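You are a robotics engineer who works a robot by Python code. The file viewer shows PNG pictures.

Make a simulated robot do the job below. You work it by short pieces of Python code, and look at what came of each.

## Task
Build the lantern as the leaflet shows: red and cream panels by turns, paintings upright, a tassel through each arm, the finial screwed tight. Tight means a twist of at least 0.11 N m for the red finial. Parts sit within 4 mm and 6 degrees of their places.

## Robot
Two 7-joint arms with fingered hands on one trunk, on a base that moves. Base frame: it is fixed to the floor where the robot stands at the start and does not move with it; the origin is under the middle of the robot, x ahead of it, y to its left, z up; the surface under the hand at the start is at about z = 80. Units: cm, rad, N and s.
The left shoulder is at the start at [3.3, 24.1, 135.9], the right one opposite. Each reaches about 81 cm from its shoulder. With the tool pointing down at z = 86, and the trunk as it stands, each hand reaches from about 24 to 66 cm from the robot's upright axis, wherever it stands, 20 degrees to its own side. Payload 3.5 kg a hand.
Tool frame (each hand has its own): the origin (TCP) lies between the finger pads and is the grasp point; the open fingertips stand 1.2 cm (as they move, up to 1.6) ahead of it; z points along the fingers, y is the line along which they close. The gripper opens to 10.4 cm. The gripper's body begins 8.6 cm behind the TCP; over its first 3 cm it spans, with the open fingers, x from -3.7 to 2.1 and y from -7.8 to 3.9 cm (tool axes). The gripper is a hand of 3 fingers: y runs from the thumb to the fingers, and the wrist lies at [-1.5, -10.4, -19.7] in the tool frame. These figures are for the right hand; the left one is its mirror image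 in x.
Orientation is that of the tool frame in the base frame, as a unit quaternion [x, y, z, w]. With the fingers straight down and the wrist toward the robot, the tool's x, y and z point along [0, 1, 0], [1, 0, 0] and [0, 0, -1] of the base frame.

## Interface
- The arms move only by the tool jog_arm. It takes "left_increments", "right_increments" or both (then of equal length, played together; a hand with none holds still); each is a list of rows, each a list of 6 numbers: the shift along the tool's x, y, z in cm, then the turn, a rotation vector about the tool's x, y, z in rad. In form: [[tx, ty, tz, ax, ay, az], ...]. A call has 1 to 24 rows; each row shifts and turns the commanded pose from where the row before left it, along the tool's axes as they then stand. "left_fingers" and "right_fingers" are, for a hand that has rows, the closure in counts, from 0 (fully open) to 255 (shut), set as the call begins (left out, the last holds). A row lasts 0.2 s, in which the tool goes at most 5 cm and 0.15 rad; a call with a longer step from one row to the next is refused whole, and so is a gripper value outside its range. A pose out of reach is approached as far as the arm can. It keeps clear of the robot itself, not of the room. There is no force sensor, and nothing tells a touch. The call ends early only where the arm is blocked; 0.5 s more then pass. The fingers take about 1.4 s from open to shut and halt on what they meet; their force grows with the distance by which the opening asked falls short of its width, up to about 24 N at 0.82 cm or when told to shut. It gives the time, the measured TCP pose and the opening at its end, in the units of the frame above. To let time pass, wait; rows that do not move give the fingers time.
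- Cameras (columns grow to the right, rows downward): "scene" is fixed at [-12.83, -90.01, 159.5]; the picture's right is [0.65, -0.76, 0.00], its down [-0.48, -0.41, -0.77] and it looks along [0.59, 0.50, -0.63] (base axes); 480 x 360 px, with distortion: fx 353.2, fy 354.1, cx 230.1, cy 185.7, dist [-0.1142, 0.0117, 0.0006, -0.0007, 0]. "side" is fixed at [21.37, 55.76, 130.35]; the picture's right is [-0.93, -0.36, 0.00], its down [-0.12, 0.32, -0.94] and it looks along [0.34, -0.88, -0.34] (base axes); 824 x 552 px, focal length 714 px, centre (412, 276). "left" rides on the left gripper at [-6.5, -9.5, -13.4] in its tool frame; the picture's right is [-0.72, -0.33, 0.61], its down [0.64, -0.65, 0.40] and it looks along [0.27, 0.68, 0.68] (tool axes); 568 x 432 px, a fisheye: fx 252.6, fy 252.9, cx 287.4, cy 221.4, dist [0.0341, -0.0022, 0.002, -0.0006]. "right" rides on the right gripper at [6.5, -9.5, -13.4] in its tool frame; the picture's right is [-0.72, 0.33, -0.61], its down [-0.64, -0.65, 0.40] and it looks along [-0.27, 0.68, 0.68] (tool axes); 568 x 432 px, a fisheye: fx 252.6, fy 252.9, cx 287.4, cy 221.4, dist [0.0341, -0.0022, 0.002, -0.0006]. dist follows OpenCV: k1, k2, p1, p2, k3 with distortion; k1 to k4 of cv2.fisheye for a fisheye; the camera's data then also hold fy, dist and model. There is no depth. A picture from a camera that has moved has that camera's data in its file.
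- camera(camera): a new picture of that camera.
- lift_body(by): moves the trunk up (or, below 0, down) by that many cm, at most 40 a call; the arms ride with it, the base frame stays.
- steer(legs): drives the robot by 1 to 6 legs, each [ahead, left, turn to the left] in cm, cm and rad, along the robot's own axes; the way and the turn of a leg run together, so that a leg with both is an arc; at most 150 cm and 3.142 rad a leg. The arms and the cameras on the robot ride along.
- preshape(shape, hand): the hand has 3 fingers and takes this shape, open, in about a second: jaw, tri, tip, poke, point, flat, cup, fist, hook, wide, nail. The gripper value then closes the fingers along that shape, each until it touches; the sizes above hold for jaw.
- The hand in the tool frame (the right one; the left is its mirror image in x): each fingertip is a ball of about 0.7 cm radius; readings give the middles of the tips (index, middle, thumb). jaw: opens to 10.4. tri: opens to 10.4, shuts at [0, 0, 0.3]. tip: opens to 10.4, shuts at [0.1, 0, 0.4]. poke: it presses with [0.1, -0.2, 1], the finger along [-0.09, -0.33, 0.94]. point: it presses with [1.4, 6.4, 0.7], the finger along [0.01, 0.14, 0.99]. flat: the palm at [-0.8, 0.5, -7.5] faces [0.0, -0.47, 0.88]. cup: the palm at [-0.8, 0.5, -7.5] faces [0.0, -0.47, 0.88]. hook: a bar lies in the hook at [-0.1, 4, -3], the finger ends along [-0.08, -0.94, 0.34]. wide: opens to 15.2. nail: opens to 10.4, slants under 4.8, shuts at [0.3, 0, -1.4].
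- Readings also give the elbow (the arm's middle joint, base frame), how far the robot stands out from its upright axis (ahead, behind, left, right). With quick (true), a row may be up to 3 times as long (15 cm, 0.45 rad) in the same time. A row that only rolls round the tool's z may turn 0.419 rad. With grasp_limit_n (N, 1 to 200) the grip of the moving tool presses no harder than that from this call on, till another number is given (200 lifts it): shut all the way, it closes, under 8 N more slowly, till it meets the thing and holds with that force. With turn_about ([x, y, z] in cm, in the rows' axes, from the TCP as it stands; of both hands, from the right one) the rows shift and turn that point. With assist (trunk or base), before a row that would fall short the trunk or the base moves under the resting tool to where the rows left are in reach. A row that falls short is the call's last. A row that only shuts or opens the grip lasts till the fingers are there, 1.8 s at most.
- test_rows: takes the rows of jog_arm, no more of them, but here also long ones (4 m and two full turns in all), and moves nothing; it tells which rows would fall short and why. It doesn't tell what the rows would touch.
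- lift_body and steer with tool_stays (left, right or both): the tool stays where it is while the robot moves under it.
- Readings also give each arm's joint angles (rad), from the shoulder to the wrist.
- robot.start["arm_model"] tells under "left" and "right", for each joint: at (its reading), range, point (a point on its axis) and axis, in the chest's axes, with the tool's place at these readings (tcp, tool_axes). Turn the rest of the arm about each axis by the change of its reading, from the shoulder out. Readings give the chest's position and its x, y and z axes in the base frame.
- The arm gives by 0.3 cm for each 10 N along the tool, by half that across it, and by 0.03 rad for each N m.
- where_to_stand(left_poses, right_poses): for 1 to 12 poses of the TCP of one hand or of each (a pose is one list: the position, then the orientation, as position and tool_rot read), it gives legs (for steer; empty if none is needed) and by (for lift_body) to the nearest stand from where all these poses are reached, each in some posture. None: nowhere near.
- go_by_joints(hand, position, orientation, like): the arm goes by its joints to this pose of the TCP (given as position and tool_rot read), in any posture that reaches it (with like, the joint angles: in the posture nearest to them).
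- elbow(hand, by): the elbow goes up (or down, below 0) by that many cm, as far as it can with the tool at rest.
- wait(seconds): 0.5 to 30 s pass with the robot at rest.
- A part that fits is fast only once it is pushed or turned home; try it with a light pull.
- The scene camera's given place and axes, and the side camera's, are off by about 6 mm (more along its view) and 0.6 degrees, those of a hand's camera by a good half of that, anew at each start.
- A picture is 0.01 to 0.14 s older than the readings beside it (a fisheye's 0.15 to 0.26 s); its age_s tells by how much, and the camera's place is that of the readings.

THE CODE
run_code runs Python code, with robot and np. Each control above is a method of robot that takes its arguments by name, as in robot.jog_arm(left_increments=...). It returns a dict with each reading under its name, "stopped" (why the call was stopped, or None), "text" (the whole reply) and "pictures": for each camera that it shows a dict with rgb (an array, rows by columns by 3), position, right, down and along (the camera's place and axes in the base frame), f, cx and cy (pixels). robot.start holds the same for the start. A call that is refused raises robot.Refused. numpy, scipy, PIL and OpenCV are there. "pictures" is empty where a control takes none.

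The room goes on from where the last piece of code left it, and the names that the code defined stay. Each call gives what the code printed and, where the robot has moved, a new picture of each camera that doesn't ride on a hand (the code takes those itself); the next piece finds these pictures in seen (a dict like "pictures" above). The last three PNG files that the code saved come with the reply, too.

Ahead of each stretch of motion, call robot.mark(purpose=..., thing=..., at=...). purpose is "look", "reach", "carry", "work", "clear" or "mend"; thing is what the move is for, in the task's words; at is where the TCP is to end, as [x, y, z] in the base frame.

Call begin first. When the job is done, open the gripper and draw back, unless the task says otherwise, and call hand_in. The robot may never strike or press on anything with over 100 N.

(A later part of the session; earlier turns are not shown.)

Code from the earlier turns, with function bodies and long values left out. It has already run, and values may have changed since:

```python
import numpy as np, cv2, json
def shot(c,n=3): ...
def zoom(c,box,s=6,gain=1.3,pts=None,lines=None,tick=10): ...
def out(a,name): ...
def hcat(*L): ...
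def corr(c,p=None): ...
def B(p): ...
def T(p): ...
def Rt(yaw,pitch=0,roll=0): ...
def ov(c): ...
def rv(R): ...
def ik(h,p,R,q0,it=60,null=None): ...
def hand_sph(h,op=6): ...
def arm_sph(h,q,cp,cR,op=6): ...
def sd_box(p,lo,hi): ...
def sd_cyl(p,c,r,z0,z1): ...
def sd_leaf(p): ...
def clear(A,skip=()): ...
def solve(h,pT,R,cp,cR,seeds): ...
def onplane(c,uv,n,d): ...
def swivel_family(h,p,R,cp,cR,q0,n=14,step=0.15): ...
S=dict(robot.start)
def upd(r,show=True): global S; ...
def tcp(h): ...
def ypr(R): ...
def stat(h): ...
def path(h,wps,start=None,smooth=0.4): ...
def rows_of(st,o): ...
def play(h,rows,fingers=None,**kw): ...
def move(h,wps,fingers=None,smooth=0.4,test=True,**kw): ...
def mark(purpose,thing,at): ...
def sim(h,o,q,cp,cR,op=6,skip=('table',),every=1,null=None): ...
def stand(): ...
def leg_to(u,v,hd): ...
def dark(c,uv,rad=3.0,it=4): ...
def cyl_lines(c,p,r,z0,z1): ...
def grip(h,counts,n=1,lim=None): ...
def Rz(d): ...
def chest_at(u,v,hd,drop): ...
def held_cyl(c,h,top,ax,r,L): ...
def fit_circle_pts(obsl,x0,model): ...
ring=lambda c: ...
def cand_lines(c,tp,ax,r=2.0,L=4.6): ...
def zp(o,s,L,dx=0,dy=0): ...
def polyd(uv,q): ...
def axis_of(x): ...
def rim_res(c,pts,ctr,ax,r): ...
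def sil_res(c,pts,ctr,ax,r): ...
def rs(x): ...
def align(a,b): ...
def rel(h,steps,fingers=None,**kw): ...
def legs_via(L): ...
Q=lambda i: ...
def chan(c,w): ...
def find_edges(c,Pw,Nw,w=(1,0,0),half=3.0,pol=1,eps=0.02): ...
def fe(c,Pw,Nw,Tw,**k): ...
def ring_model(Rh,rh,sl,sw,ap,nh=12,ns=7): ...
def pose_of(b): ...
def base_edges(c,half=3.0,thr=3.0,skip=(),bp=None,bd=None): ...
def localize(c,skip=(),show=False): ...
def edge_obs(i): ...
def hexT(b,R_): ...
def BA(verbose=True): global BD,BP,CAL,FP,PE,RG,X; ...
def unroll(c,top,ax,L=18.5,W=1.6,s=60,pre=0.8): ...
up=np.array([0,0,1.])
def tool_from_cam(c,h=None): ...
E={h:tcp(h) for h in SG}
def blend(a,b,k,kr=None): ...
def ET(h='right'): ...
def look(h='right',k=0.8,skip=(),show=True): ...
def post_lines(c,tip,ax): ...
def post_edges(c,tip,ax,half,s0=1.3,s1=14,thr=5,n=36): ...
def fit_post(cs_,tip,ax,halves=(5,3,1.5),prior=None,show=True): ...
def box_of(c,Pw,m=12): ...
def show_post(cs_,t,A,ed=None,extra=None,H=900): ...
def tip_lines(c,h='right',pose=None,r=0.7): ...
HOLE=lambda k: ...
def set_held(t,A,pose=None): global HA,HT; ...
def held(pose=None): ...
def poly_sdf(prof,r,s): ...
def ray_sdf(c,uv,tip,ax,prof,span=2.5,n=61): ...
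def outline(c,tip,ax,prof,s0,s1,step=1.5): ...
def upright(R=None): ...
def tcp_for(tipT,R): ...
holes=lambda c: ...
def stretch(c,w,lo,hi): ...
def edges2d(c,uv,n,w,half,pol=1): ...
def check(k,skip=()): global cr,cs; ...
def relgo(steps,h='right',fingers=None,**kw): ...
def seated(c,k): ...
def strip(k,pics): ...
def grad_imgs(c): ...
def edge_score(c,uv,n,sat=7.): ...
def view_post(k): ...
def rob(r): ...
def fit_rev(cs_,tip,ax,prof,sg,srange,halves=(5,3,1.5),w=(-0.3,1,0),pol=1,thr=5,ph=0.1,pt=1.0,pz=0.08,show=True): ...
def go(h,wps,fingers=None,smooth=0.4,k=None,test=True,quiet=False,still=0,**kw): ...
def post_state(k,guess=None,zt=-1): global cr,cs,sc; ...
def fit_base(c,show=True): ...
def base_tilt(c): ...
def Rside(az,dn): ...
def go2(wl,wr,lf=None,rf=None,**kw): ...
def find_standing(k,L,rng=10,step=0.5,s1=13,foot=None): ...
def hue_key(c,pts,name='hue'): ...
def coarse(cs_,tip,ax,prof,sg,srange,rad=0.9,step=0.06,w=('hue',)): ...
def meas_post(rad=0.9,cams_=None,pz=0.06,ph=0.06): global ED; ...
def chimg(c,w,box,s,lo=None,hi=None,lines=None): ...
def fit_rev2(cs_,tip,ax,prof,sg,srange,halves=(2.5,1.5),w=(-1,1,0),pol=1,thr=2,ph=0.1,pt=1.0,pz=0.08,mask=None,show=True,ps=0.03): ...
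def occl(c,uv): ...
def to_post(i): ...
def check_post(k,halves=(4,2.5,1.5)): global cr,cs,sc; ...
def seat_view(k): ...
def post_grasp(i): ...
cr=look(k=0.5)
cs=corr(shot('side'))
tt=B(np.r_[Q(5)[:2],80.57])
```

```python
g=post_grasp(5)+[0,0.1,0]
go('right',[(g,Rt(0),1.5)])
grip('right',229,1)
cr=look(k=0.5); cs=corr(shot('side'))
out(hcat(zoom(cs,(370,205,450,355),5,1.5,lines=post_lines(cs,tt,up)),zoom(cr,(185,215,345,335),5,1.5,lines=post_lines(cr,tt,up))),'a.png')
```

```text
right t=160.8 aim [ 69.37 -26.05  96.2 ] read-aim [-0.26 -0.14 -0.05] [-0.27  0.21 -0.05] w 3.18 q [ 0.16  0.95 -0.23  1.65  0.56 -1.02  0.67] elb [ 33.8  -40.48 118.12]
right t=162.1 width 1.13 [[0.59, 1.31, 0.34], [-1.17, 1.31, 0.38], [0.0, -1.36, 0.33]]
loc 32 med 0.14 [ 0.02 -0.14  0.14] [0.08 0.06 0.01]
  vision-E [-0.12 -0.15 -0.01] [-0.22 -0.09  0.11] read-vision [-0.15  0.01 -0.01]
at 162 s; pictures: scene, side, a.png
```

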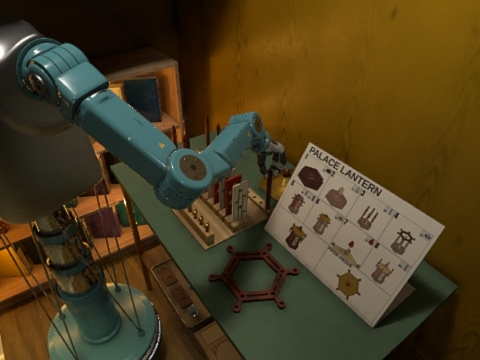

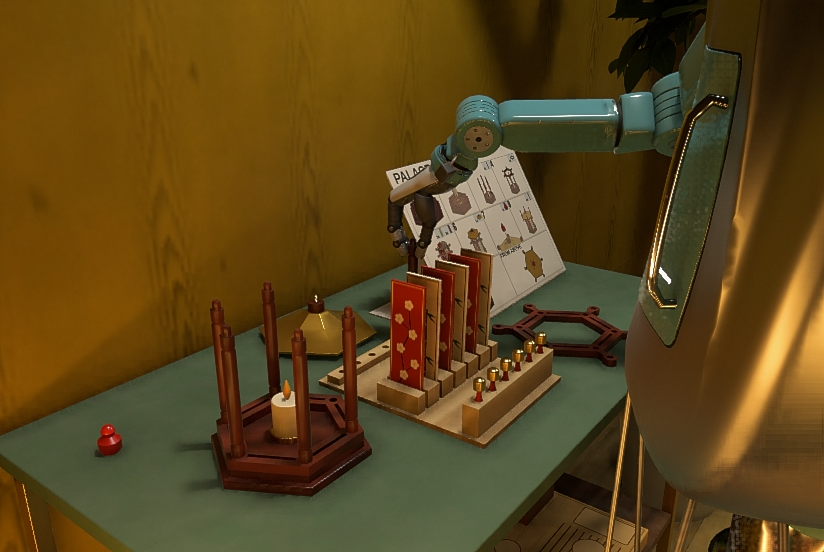

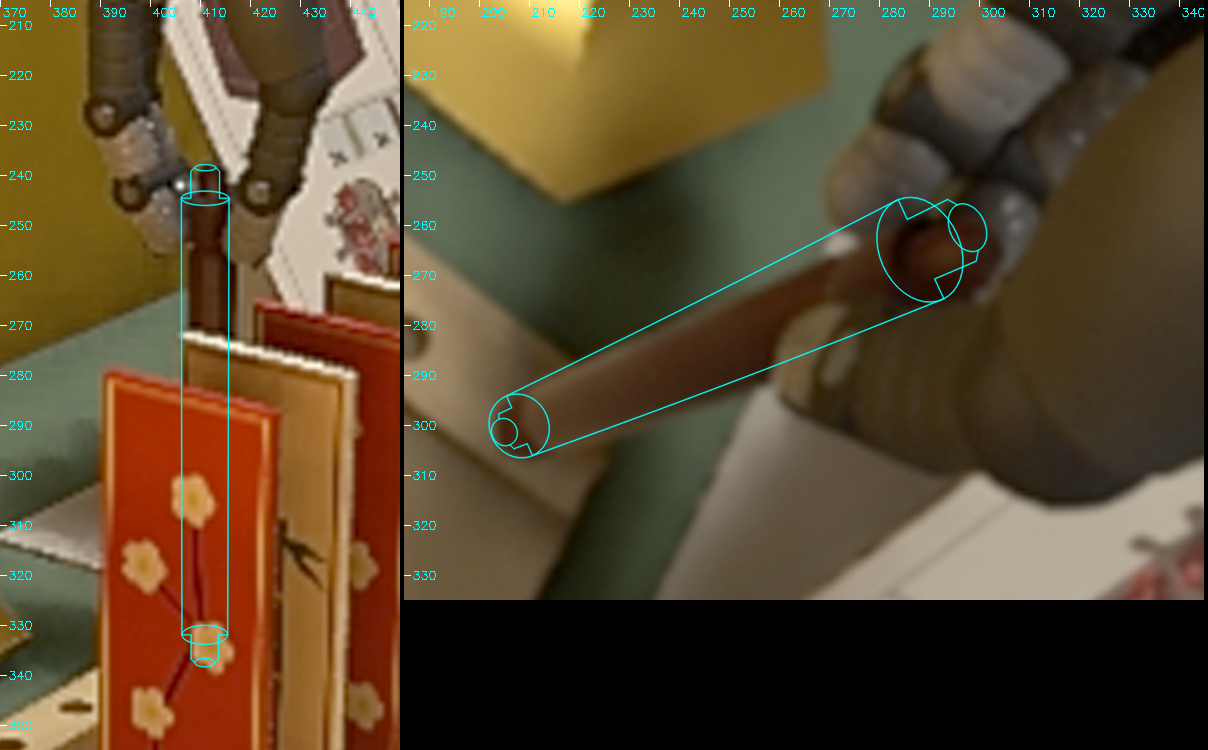

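```python
H=HOLE(4); mark('carry','post',H+[0,0,14.6])
pz,Rz_=tool_from_cam(cr); tipT=Rz_.T@(tt-pz); print(tipT)
HT=np.array([tipT[0]-0.15,tipT[1]-0.3,tipT[2]]); hd=np.array([-0.45,0.0,tipT[2]-15.2]); HA=(hd-HT)/np.linalg.norm(hd-HT)
R=upright(Rt(35)); Rm=upright(Rt(22)); p=T(E['right'][0])
go('right',[(p+[0,0.2,3],None,1.2),(np.array([67,-9,101.3]),Rm,3.5),(tcp_for(H+[0.8,-1.8,1.9],R),R,2.8),(tcp_for(H+[0,0,0.6],R),R,1.2)],still=1)
check_post(4)
```

```text
[-0.13  0.15 15.62]
right t=165.8 aim [62.99 -0.26 99.2 ] read-aim [-0.12  0.11  0.17] [ 0.11  0.24 -0.47] w 1.2 q [ 0.5   0.61 -0.61  1.83  0.5  -1.23  0.43] elb [ 38.99 -29.47 113.87]
loc 105 med 0.14 [-0.08 -0.28  0.08] [-0.04 -0.12 -0.13]
  vision-E [-0.02  0.14  0.03] [ 0.05  0.03 -0.22] read-vision [-0.13 -0.09  0.13]
  tip [63.15 -1.07 83.68] tilt [0.41 2.44] n [95, 106, 23] shift [ 0.25  0.6   0.   -0.02  0.05  0.05 -0.05 -0.  ] sd [0.05 0.03 0.07]
HT [-0.76 -0.59 15.56] head [-0.43  0.01  0.37]
rel hole [-0.11 -0.43  0.7 ] [0.41 2.44]
at 166 s; pictures: scene, side, a.png, b.png
```

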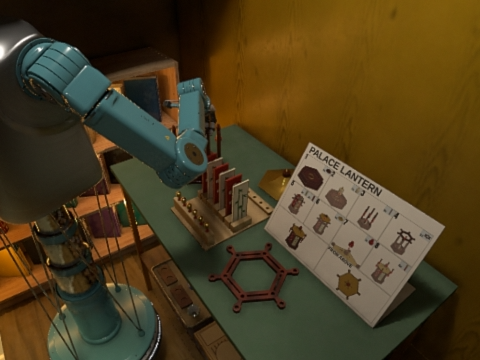

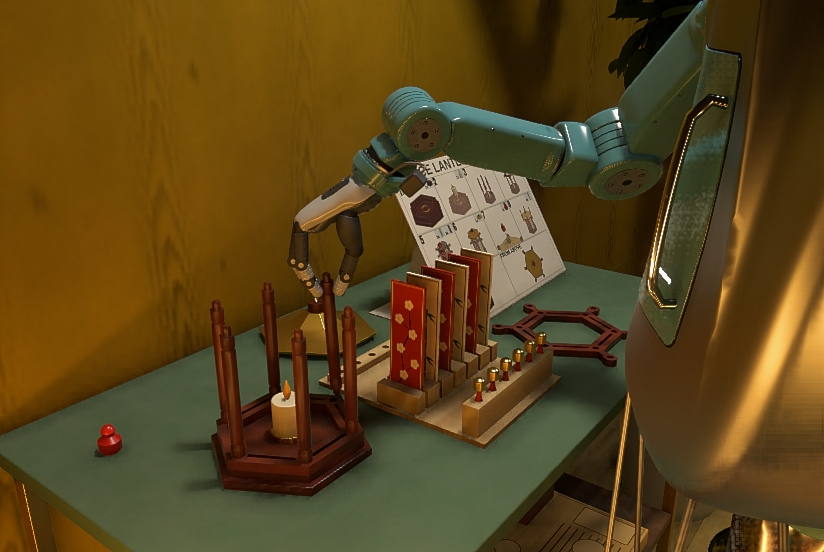

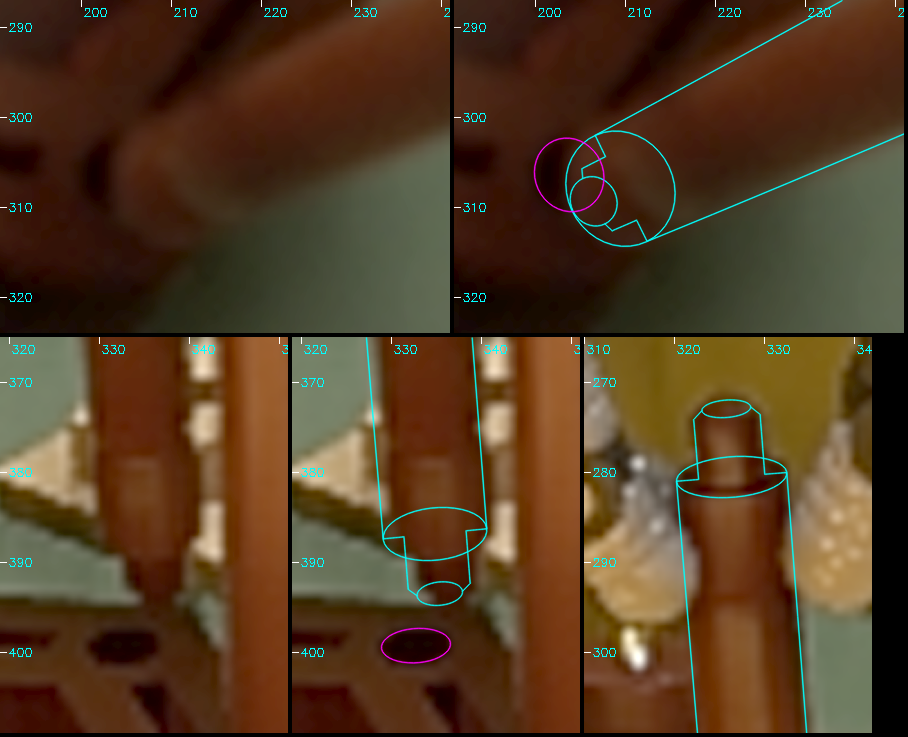

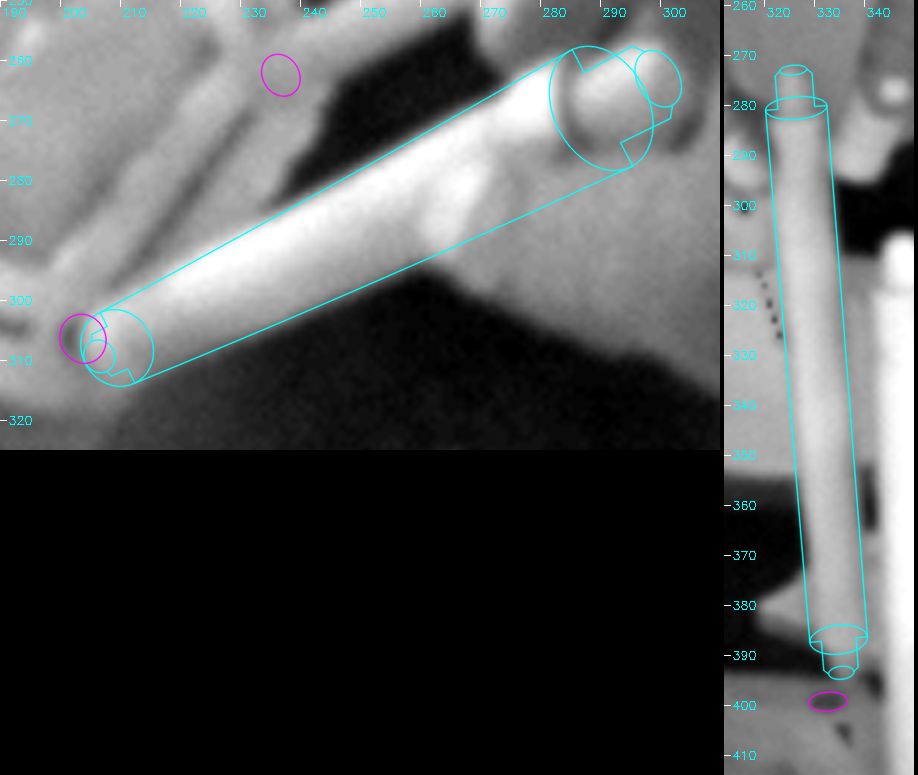

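```python
relgo([[0.2,0.46,-0.28],[0,0,-0.25],[0,0,0]])
check_post(4,halves=(2.5,1.5))
```

```text
right t=166.9 aim [63.21  0.36 98.7 ] read-aim [ 0.1  -0.09  0.11] w 1.0 [[0.62, 1.24, 0.44], [-1.02, 1.32, 0.4], [0.03, -1.31, 0.34]]
loc 100 med 0.15 [-0.09 -0.13  0.12] [ 0.03  0.01 -0.04]
  vision-E [ 0.07 -0.02 -0.01] [ 0.07 -0.1  -0.13] read-vision [ 0.03 -0.07  0.11]
  tip [63.39 -0.16 83.21] tilt [0.33 0.65] n [73, 107, 20] shift [-0.07 -0.48  0.05 -0.03  0.08  0.05 -0.03 -0.  ] sd [0.05 0.06 0.07]
HT [-0.34 -0.36 15.49] head [-0.38 -0.02  0.29]
rel hole [0.13 0.48 0.22] [0.33 0.65]
at 167 s; pictures: scene, side, a.png, b.png
```

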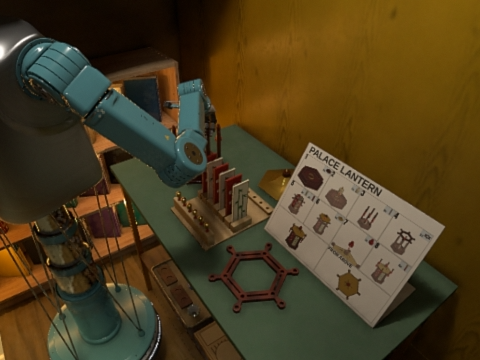

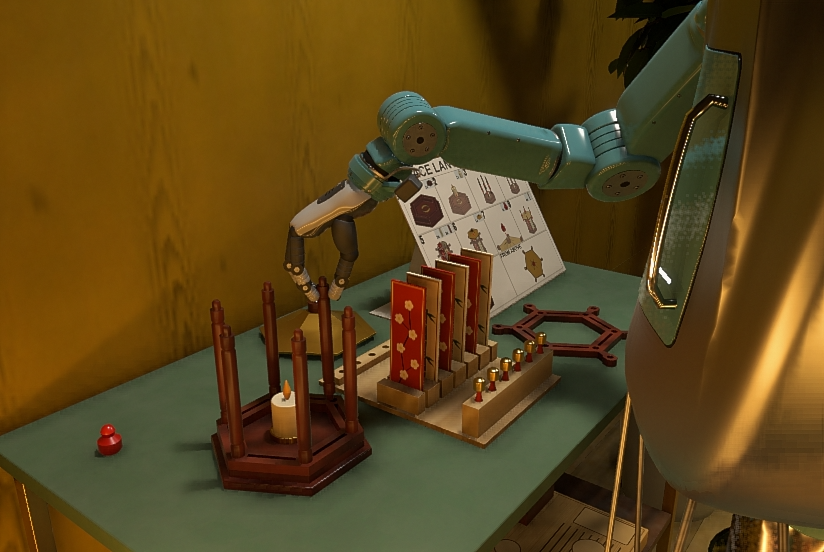

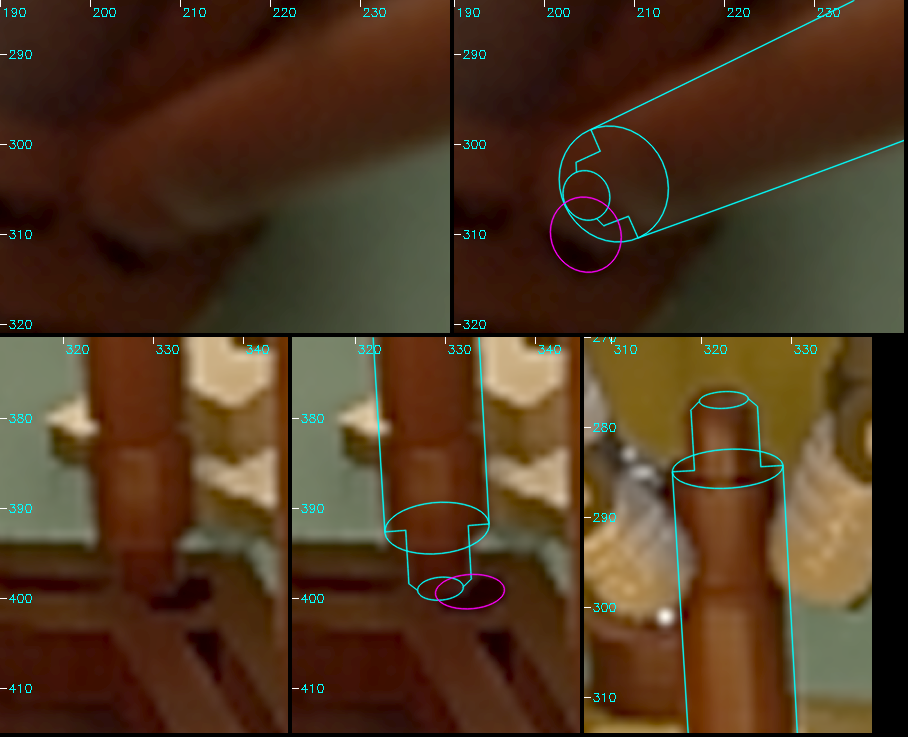

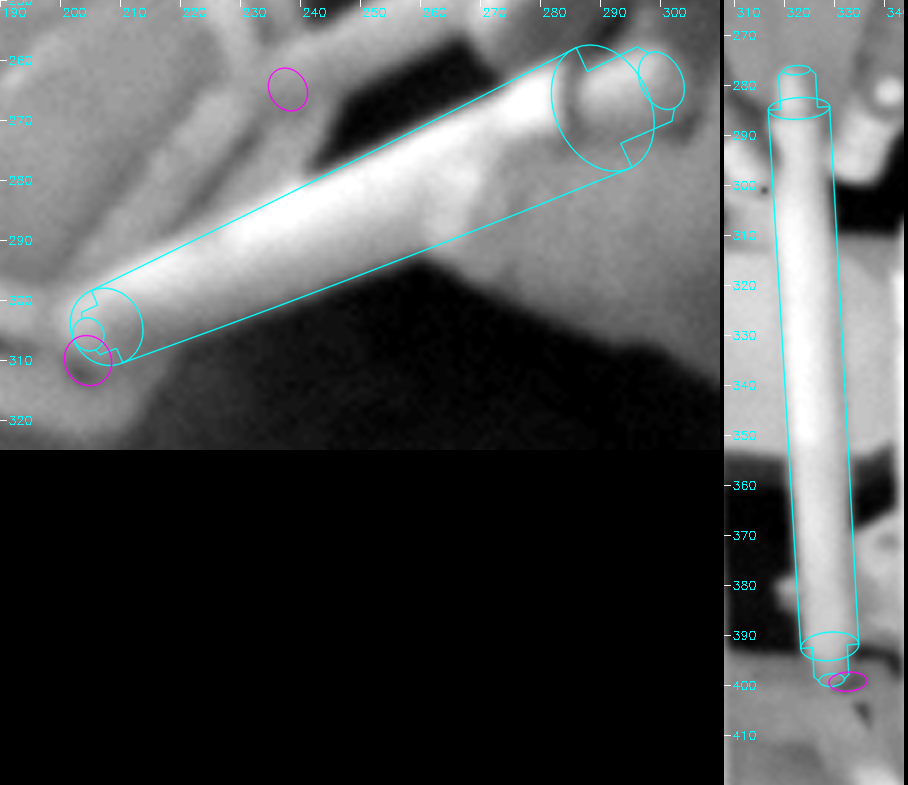

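```python
relgo([[-0.05,-0.25,0],[-0.04,-0.22,-0.05],[0,0,0]])
check_post(4,halves=(2.5,1.5))
```

```text
right t=167.8 aim [63.17 -0.13 98.65] read-aim [-0.07 -0.25  0.09] w 1.11 [[0.62, 1.24, 0.44], [-1.02, 1.3, 0.4], [0.03, -1.31, 0.34]]
loc 106 med 0.15 [-0.06 -0.18  0.13] [-0.01 -0.   -0.02]
  vision-E [ 0.03  0.02 -0.06] [-0.02 -0.01  0.02] read-vision [-0.1  -0.27  0.15]
  tip [63.85 -0.45 83.11] tilt [-1.82  0.02] n [95, 67, 11] shift [-0.57 -0.03  0.03 -0.01 -0.    0.04 -0.03  0.01] sd [0.06 0.04 0.07]
HT [-0.5   0.18 15.49] head [-0.36 -0.05  0.29]
rel hole [0.6  0.19 0.12] [-1.82  0.02]
at 168 s; pictures: scene, side, a.png, b.png
```

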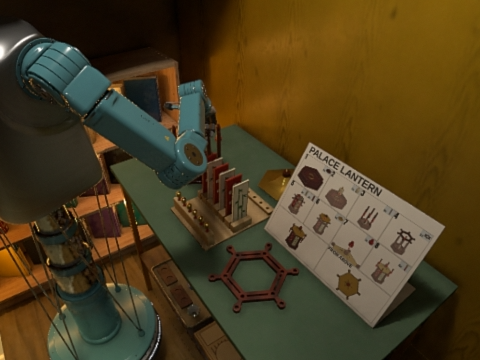

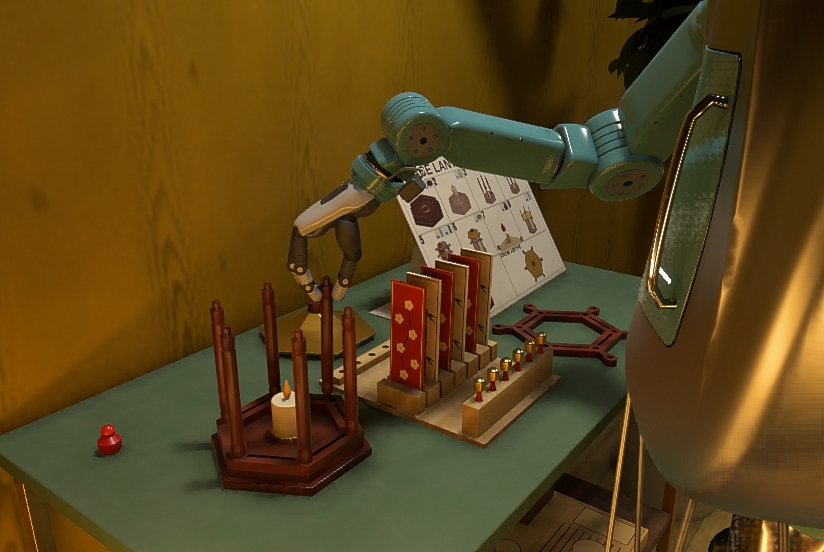

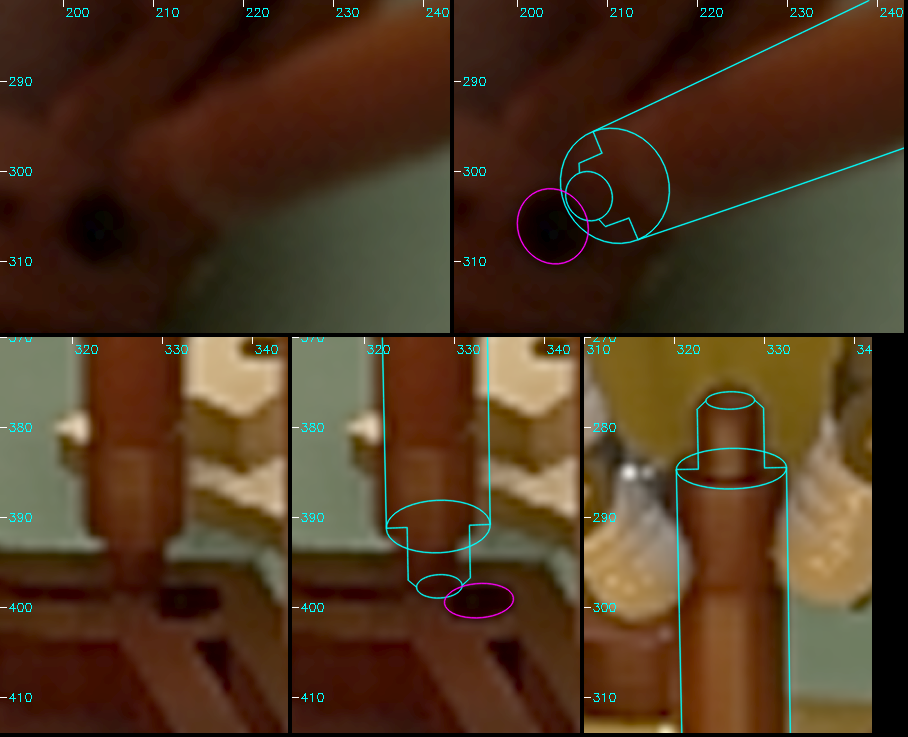

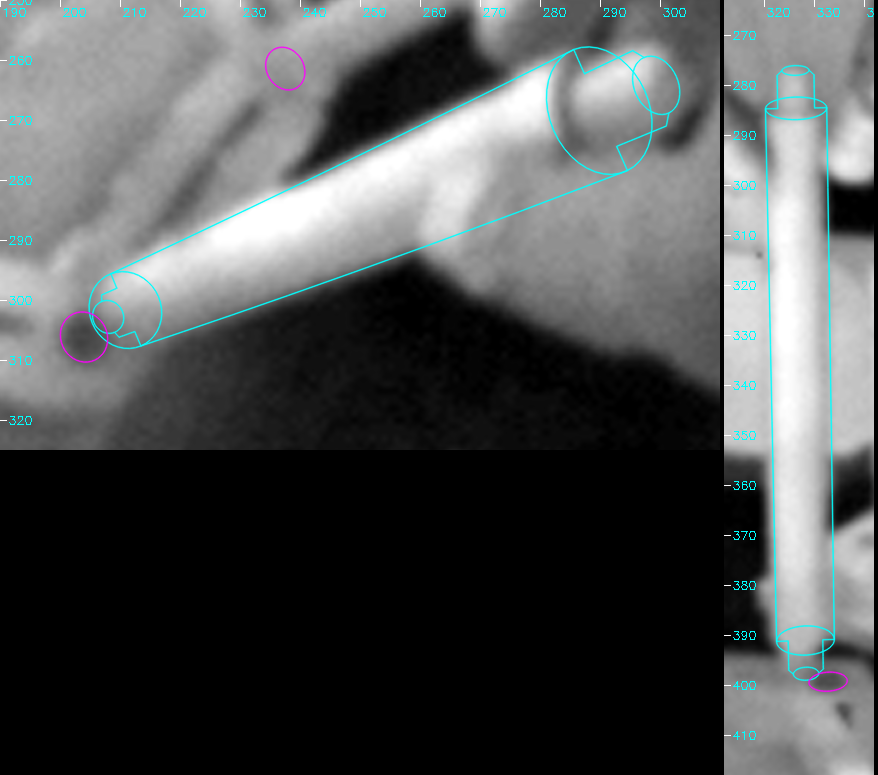

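```python
check_post(4,halves=(2.5,1.5))
print(S['clock'],S['right_fingertips'],S['right_gripper_width'])
out(hcat(zoom(cr,(250,215,345,310),8,1.8),zoom(cs,(295,255,355,315),12,1.6)),'c.png')
```

```text
loc 108 med 0.13 [-0.06 -0.19  0.12] [-0.01  0.   -0.02]
  vision-E [ 0.    0.   -0.01] [-0.01 -0.01  0.01] read-vision [-0.1  -0.27  0.14]
  tip [64.13 -0.43 83.13] tilt [-3.12 -0.08] n [95, 96, 11] shift [-0.28  0.06  0.06 -0.    0.01  0.04 -0.01  0.01] sd [0.04 0.03 0.08]
HT [-0.65  0.42 15.48] head [-0.34 -0.11  0.29]
rel hole [0.88 0.2  0.15] [-3.12 -0.08]
167.8 [[0.62, 1.24, 0.44], [-1.02, 1.3, 0.4], [0.03, -1.31, 0.34]] 1.11
at 168 s; pictures: a.png, b.png, c.png
```

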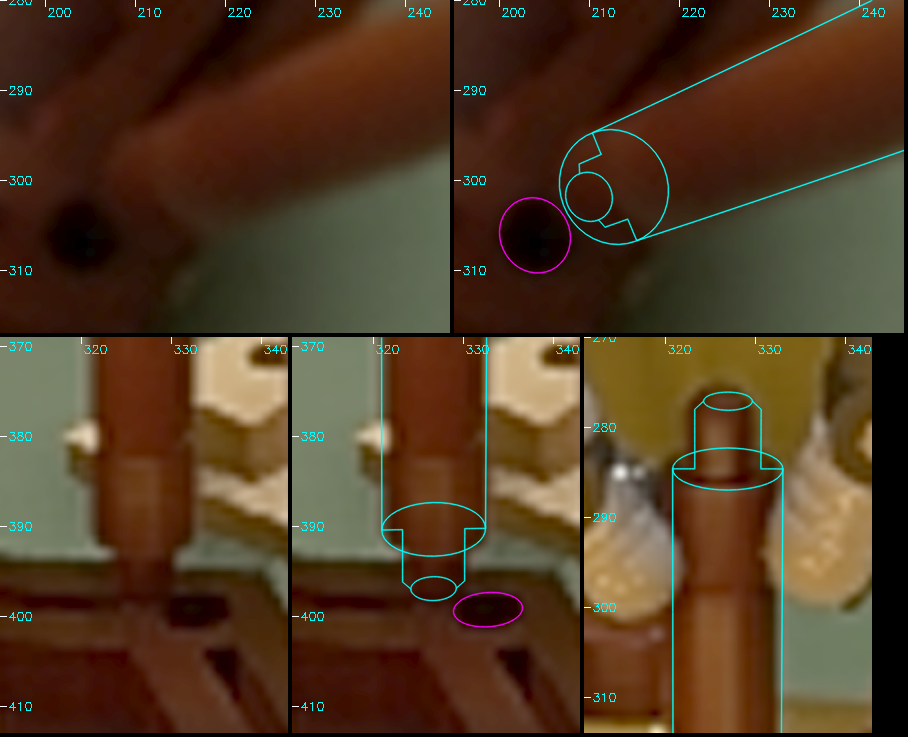

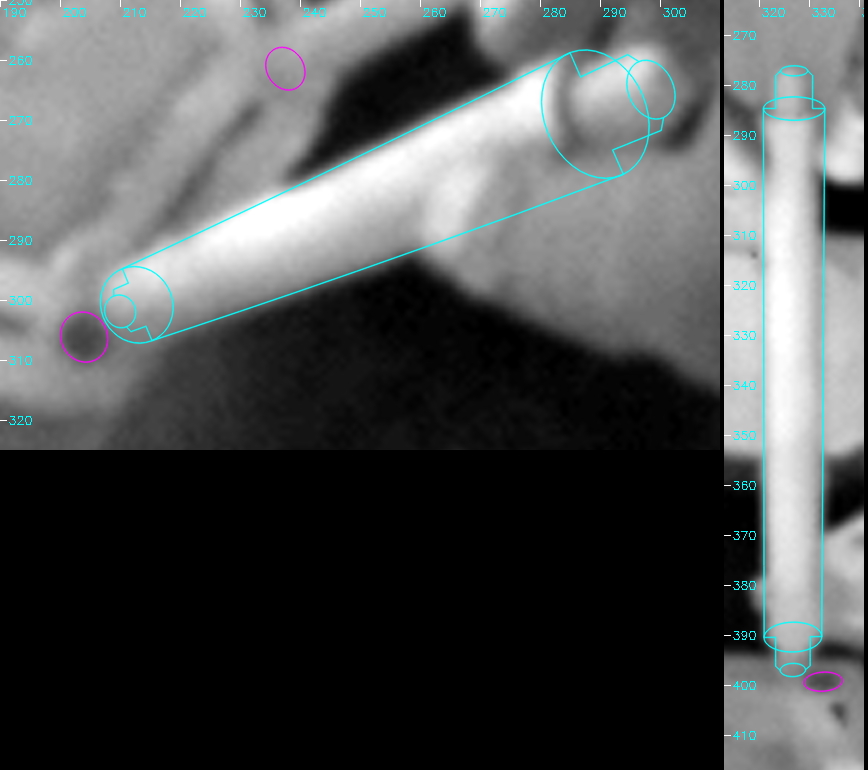

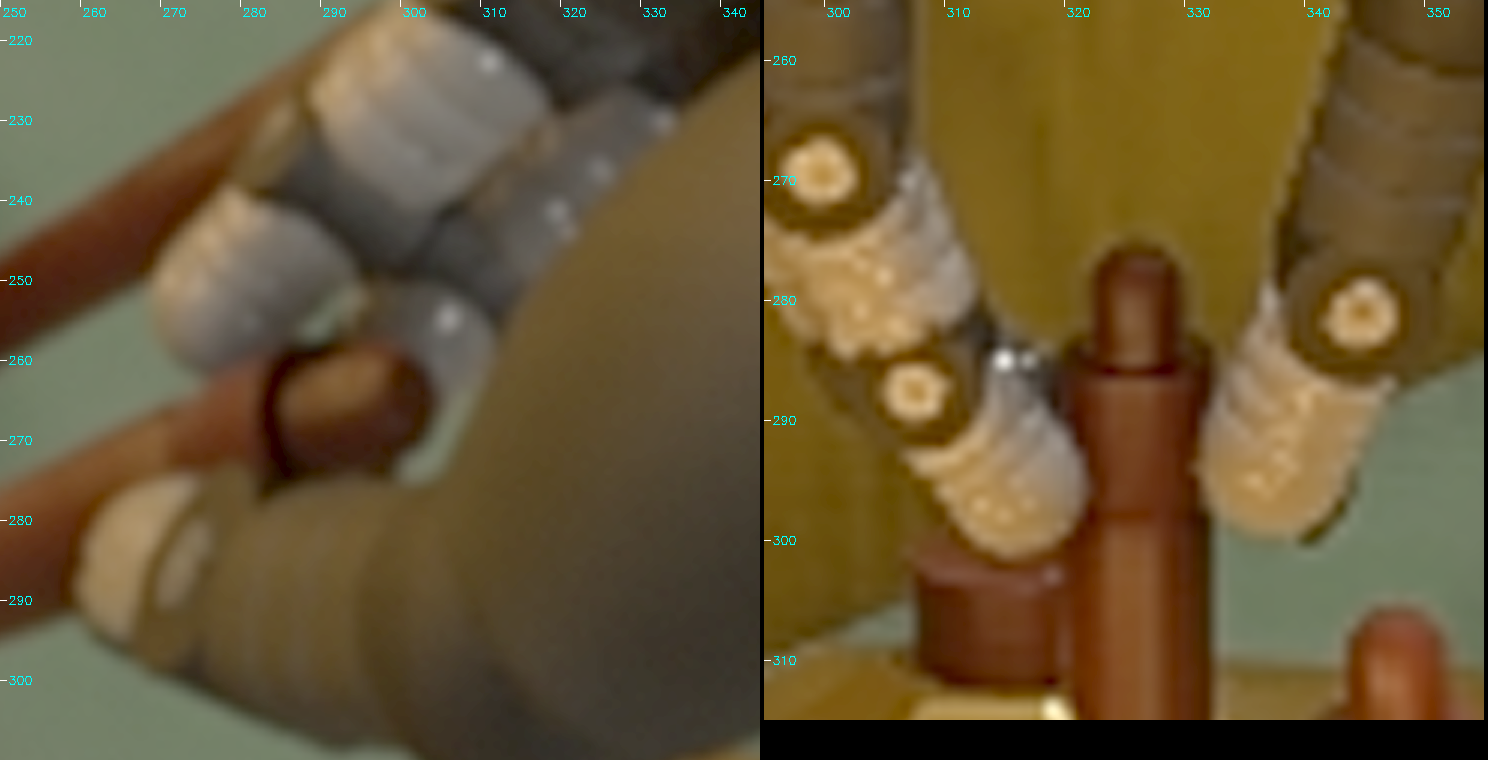

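```python
relgo([[-0.44,-0.1,0],[-0.42,-0.1,0],[0,0,0]])
check_post(4,halves=(4,2.5,1.5))
```

```text
right t=168.8 aim [62.34 -0.31 98.6 ] read-aim [-0.12 -0.21  0.18] w 1.19 [[0.67, 1.24, 0.31], [-1.08, 1.28, 0.32], [0.04, -1.17, 0.28]]
loc 98 med 0.15 [-0.05 -0.09  0.05] [-0.   -0.01 -0.03]
  vision-E [-0.06 -0.06  0.07] [0.05 0.01 0.1 ] read-vision [-0.06 -0.15  0.11]
  tip [63.26 -0.62 83.16] tilt [-3.26 -0.32] n [78, 110, 19] shift [-0.06 -0.04 -0.01 -0.   -0.04  0.05 -0.05 -0.  ] sd [0.04 0.04 0.07]
HT [-0.63  0.49 15.52] head [-0.34 -0.1   0.33]
rel hole [0.   0.01 0.18] [-3.26 -0.32]
at 169 s; pictures: scene, side, a.png, b.png
```

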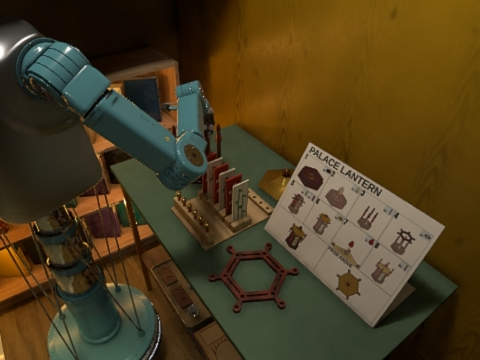

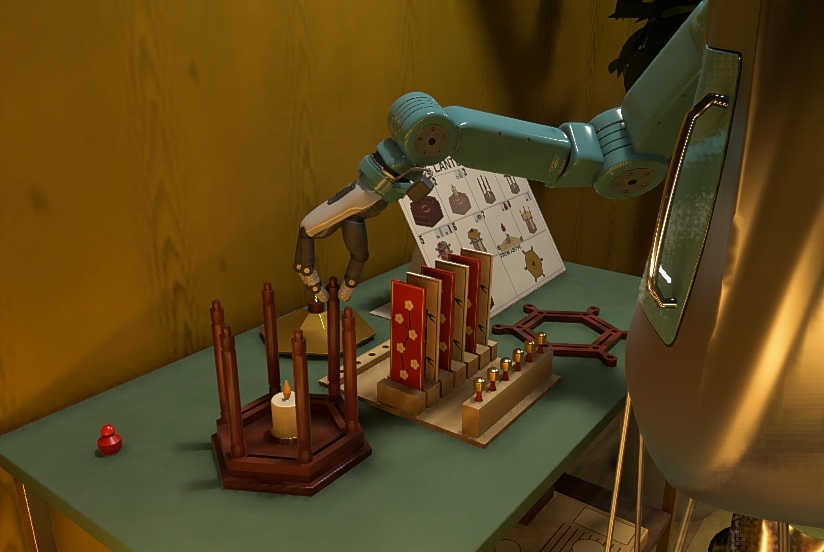

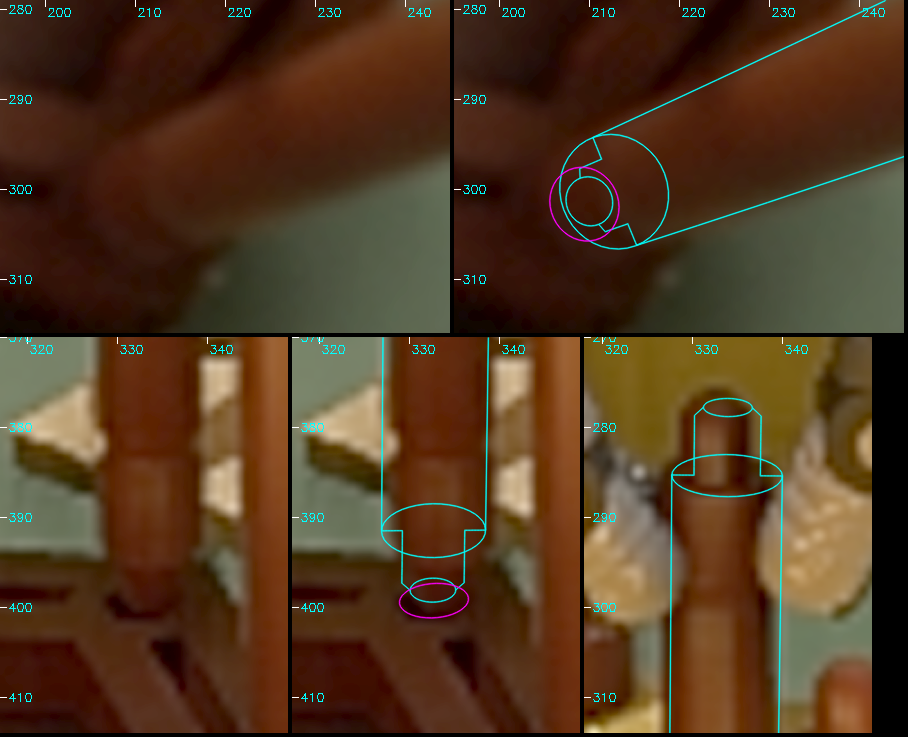

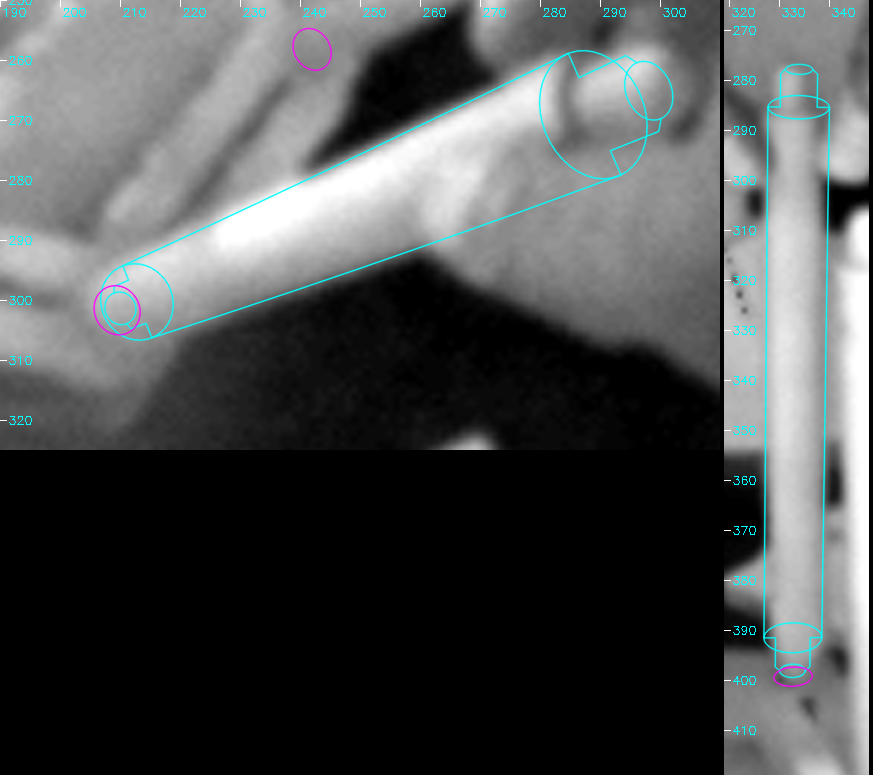

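```python
relgo([[0.14,0.02,-0.1],[0.03,0,-0.3],[0.03,0,-0.3],[0,0,0]])
check_post(4,halves=(2.5,1.5))
```

```text
right t=170.1 aim [62.49 -0.34 97.95] read-aim [ 0.06 -0.06  0.04] w 1.12 [[0.59, 1.14, 0.45], [-1.11, 1.26, 0.34], [0.04, -1.17, 0.28]]
loc 98 med 0.17 [-0.17 -0.05 -0.03] [-0.07 -0.08 -0.06]
  vision-E [0.04 0.1  0.  ] [-0.05  0.05 -0.07] read-vision [ 0.02 -0.16  0.04]
  tip [63.33 -0.7  82.41] tilt [-2.54  0.44] n [87, 98, 21] shift [ 0.21  0.14 -0.01  0.   -0.03  0.05 -0.03  0.  ] sd [0.04 0.04 0.07]
HT [-0.69  0.24 15.56] head [-0.35 -0.09  0.36]
rel hole [ 0.07 -0.06 -0.58] [-2.54  0.44]
at 170 s; pictures: scene, side, a.png, b.png
```

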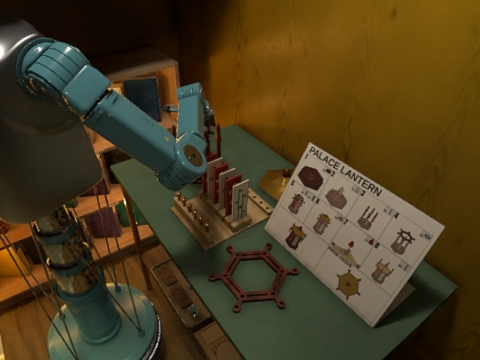

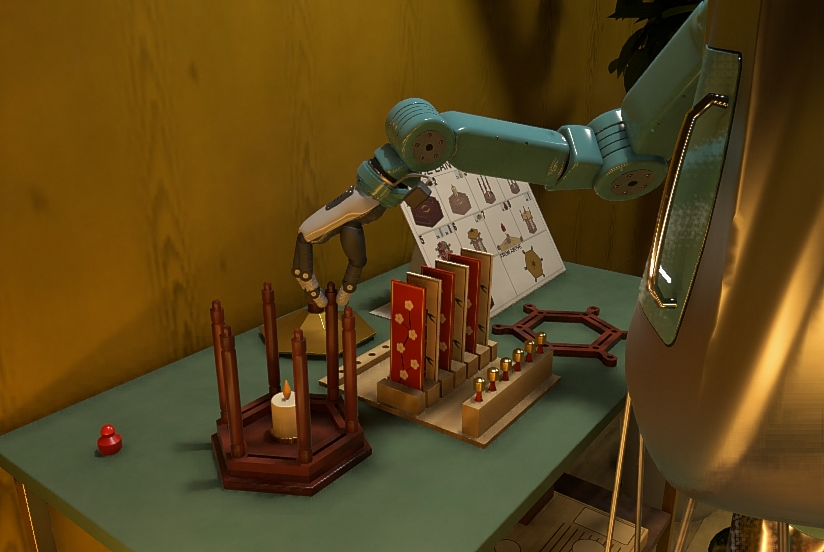

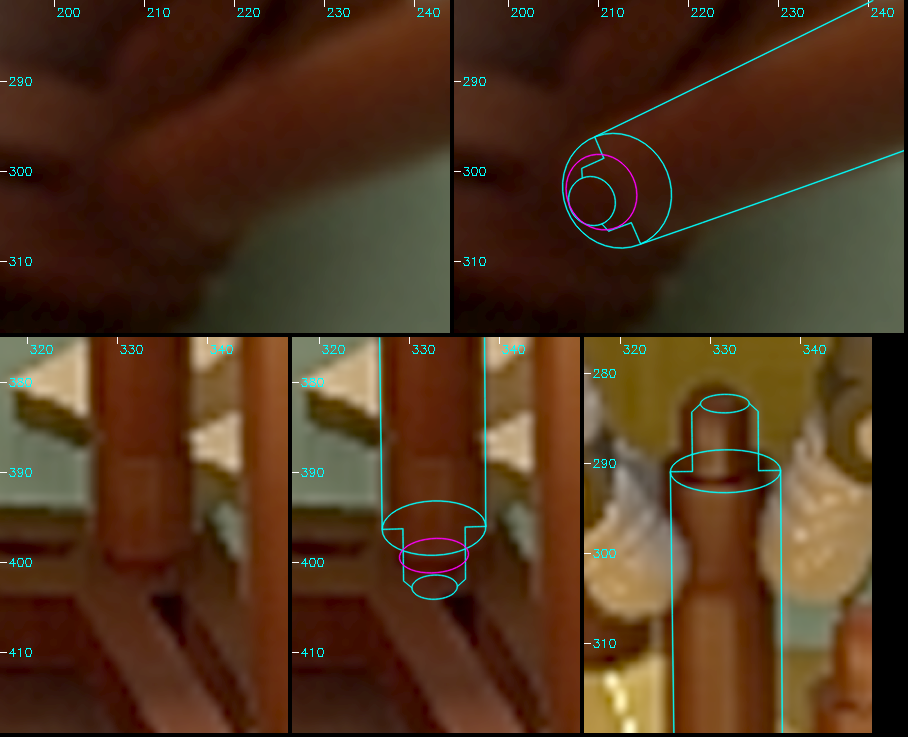

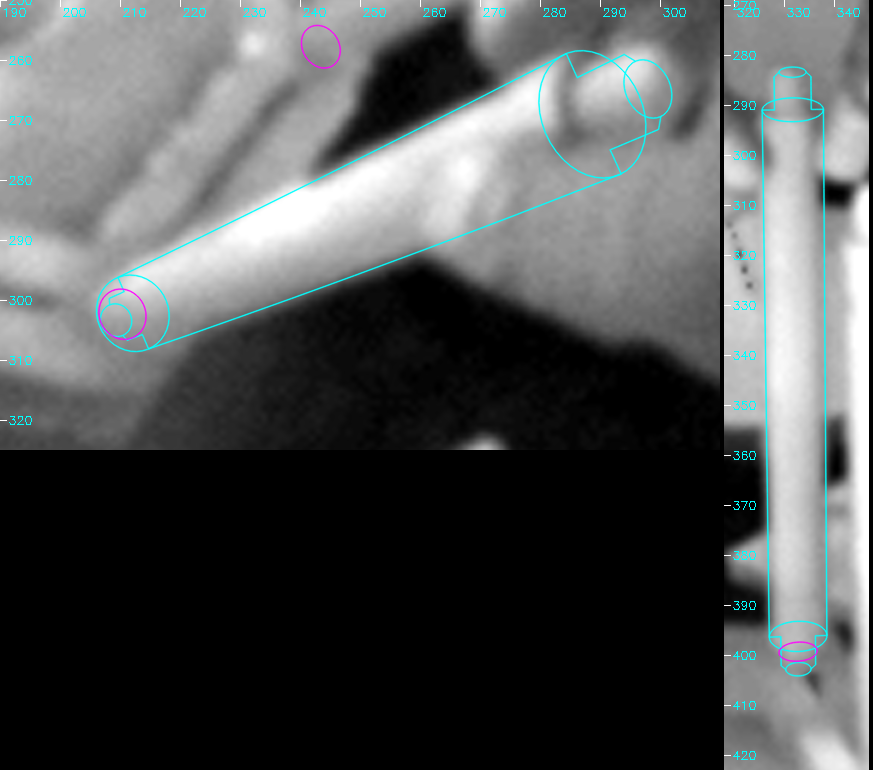

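```python
relgo([[0.25,-0.07,-0.26],[0.25,-0.07,-0.26],[0,0,0]])
cr=look(); cs=corr(shot('side'))
out(seat_view(4),'a.png')
```

```text
right t=171.2 aim [63.02 -0.4  97.43] read-aim [ 0.02 -0.13  0.08] w 0.96 [[0.59, 1.14, 0.45], [-1.11, 1.26, 0.34], [0.07, -1.34, 0.3]]
loc 99 med 0.17 [-0.09 -0.11  0.07] [-0.06 -0.07 -0.07]
  vision-E [ 0.03 -0.04  0.13] [-0.01  0.05  0.05] read-vision [-0.01 -0.09 -0.05]
at 171 s; pictures: scene, side, a.png
```

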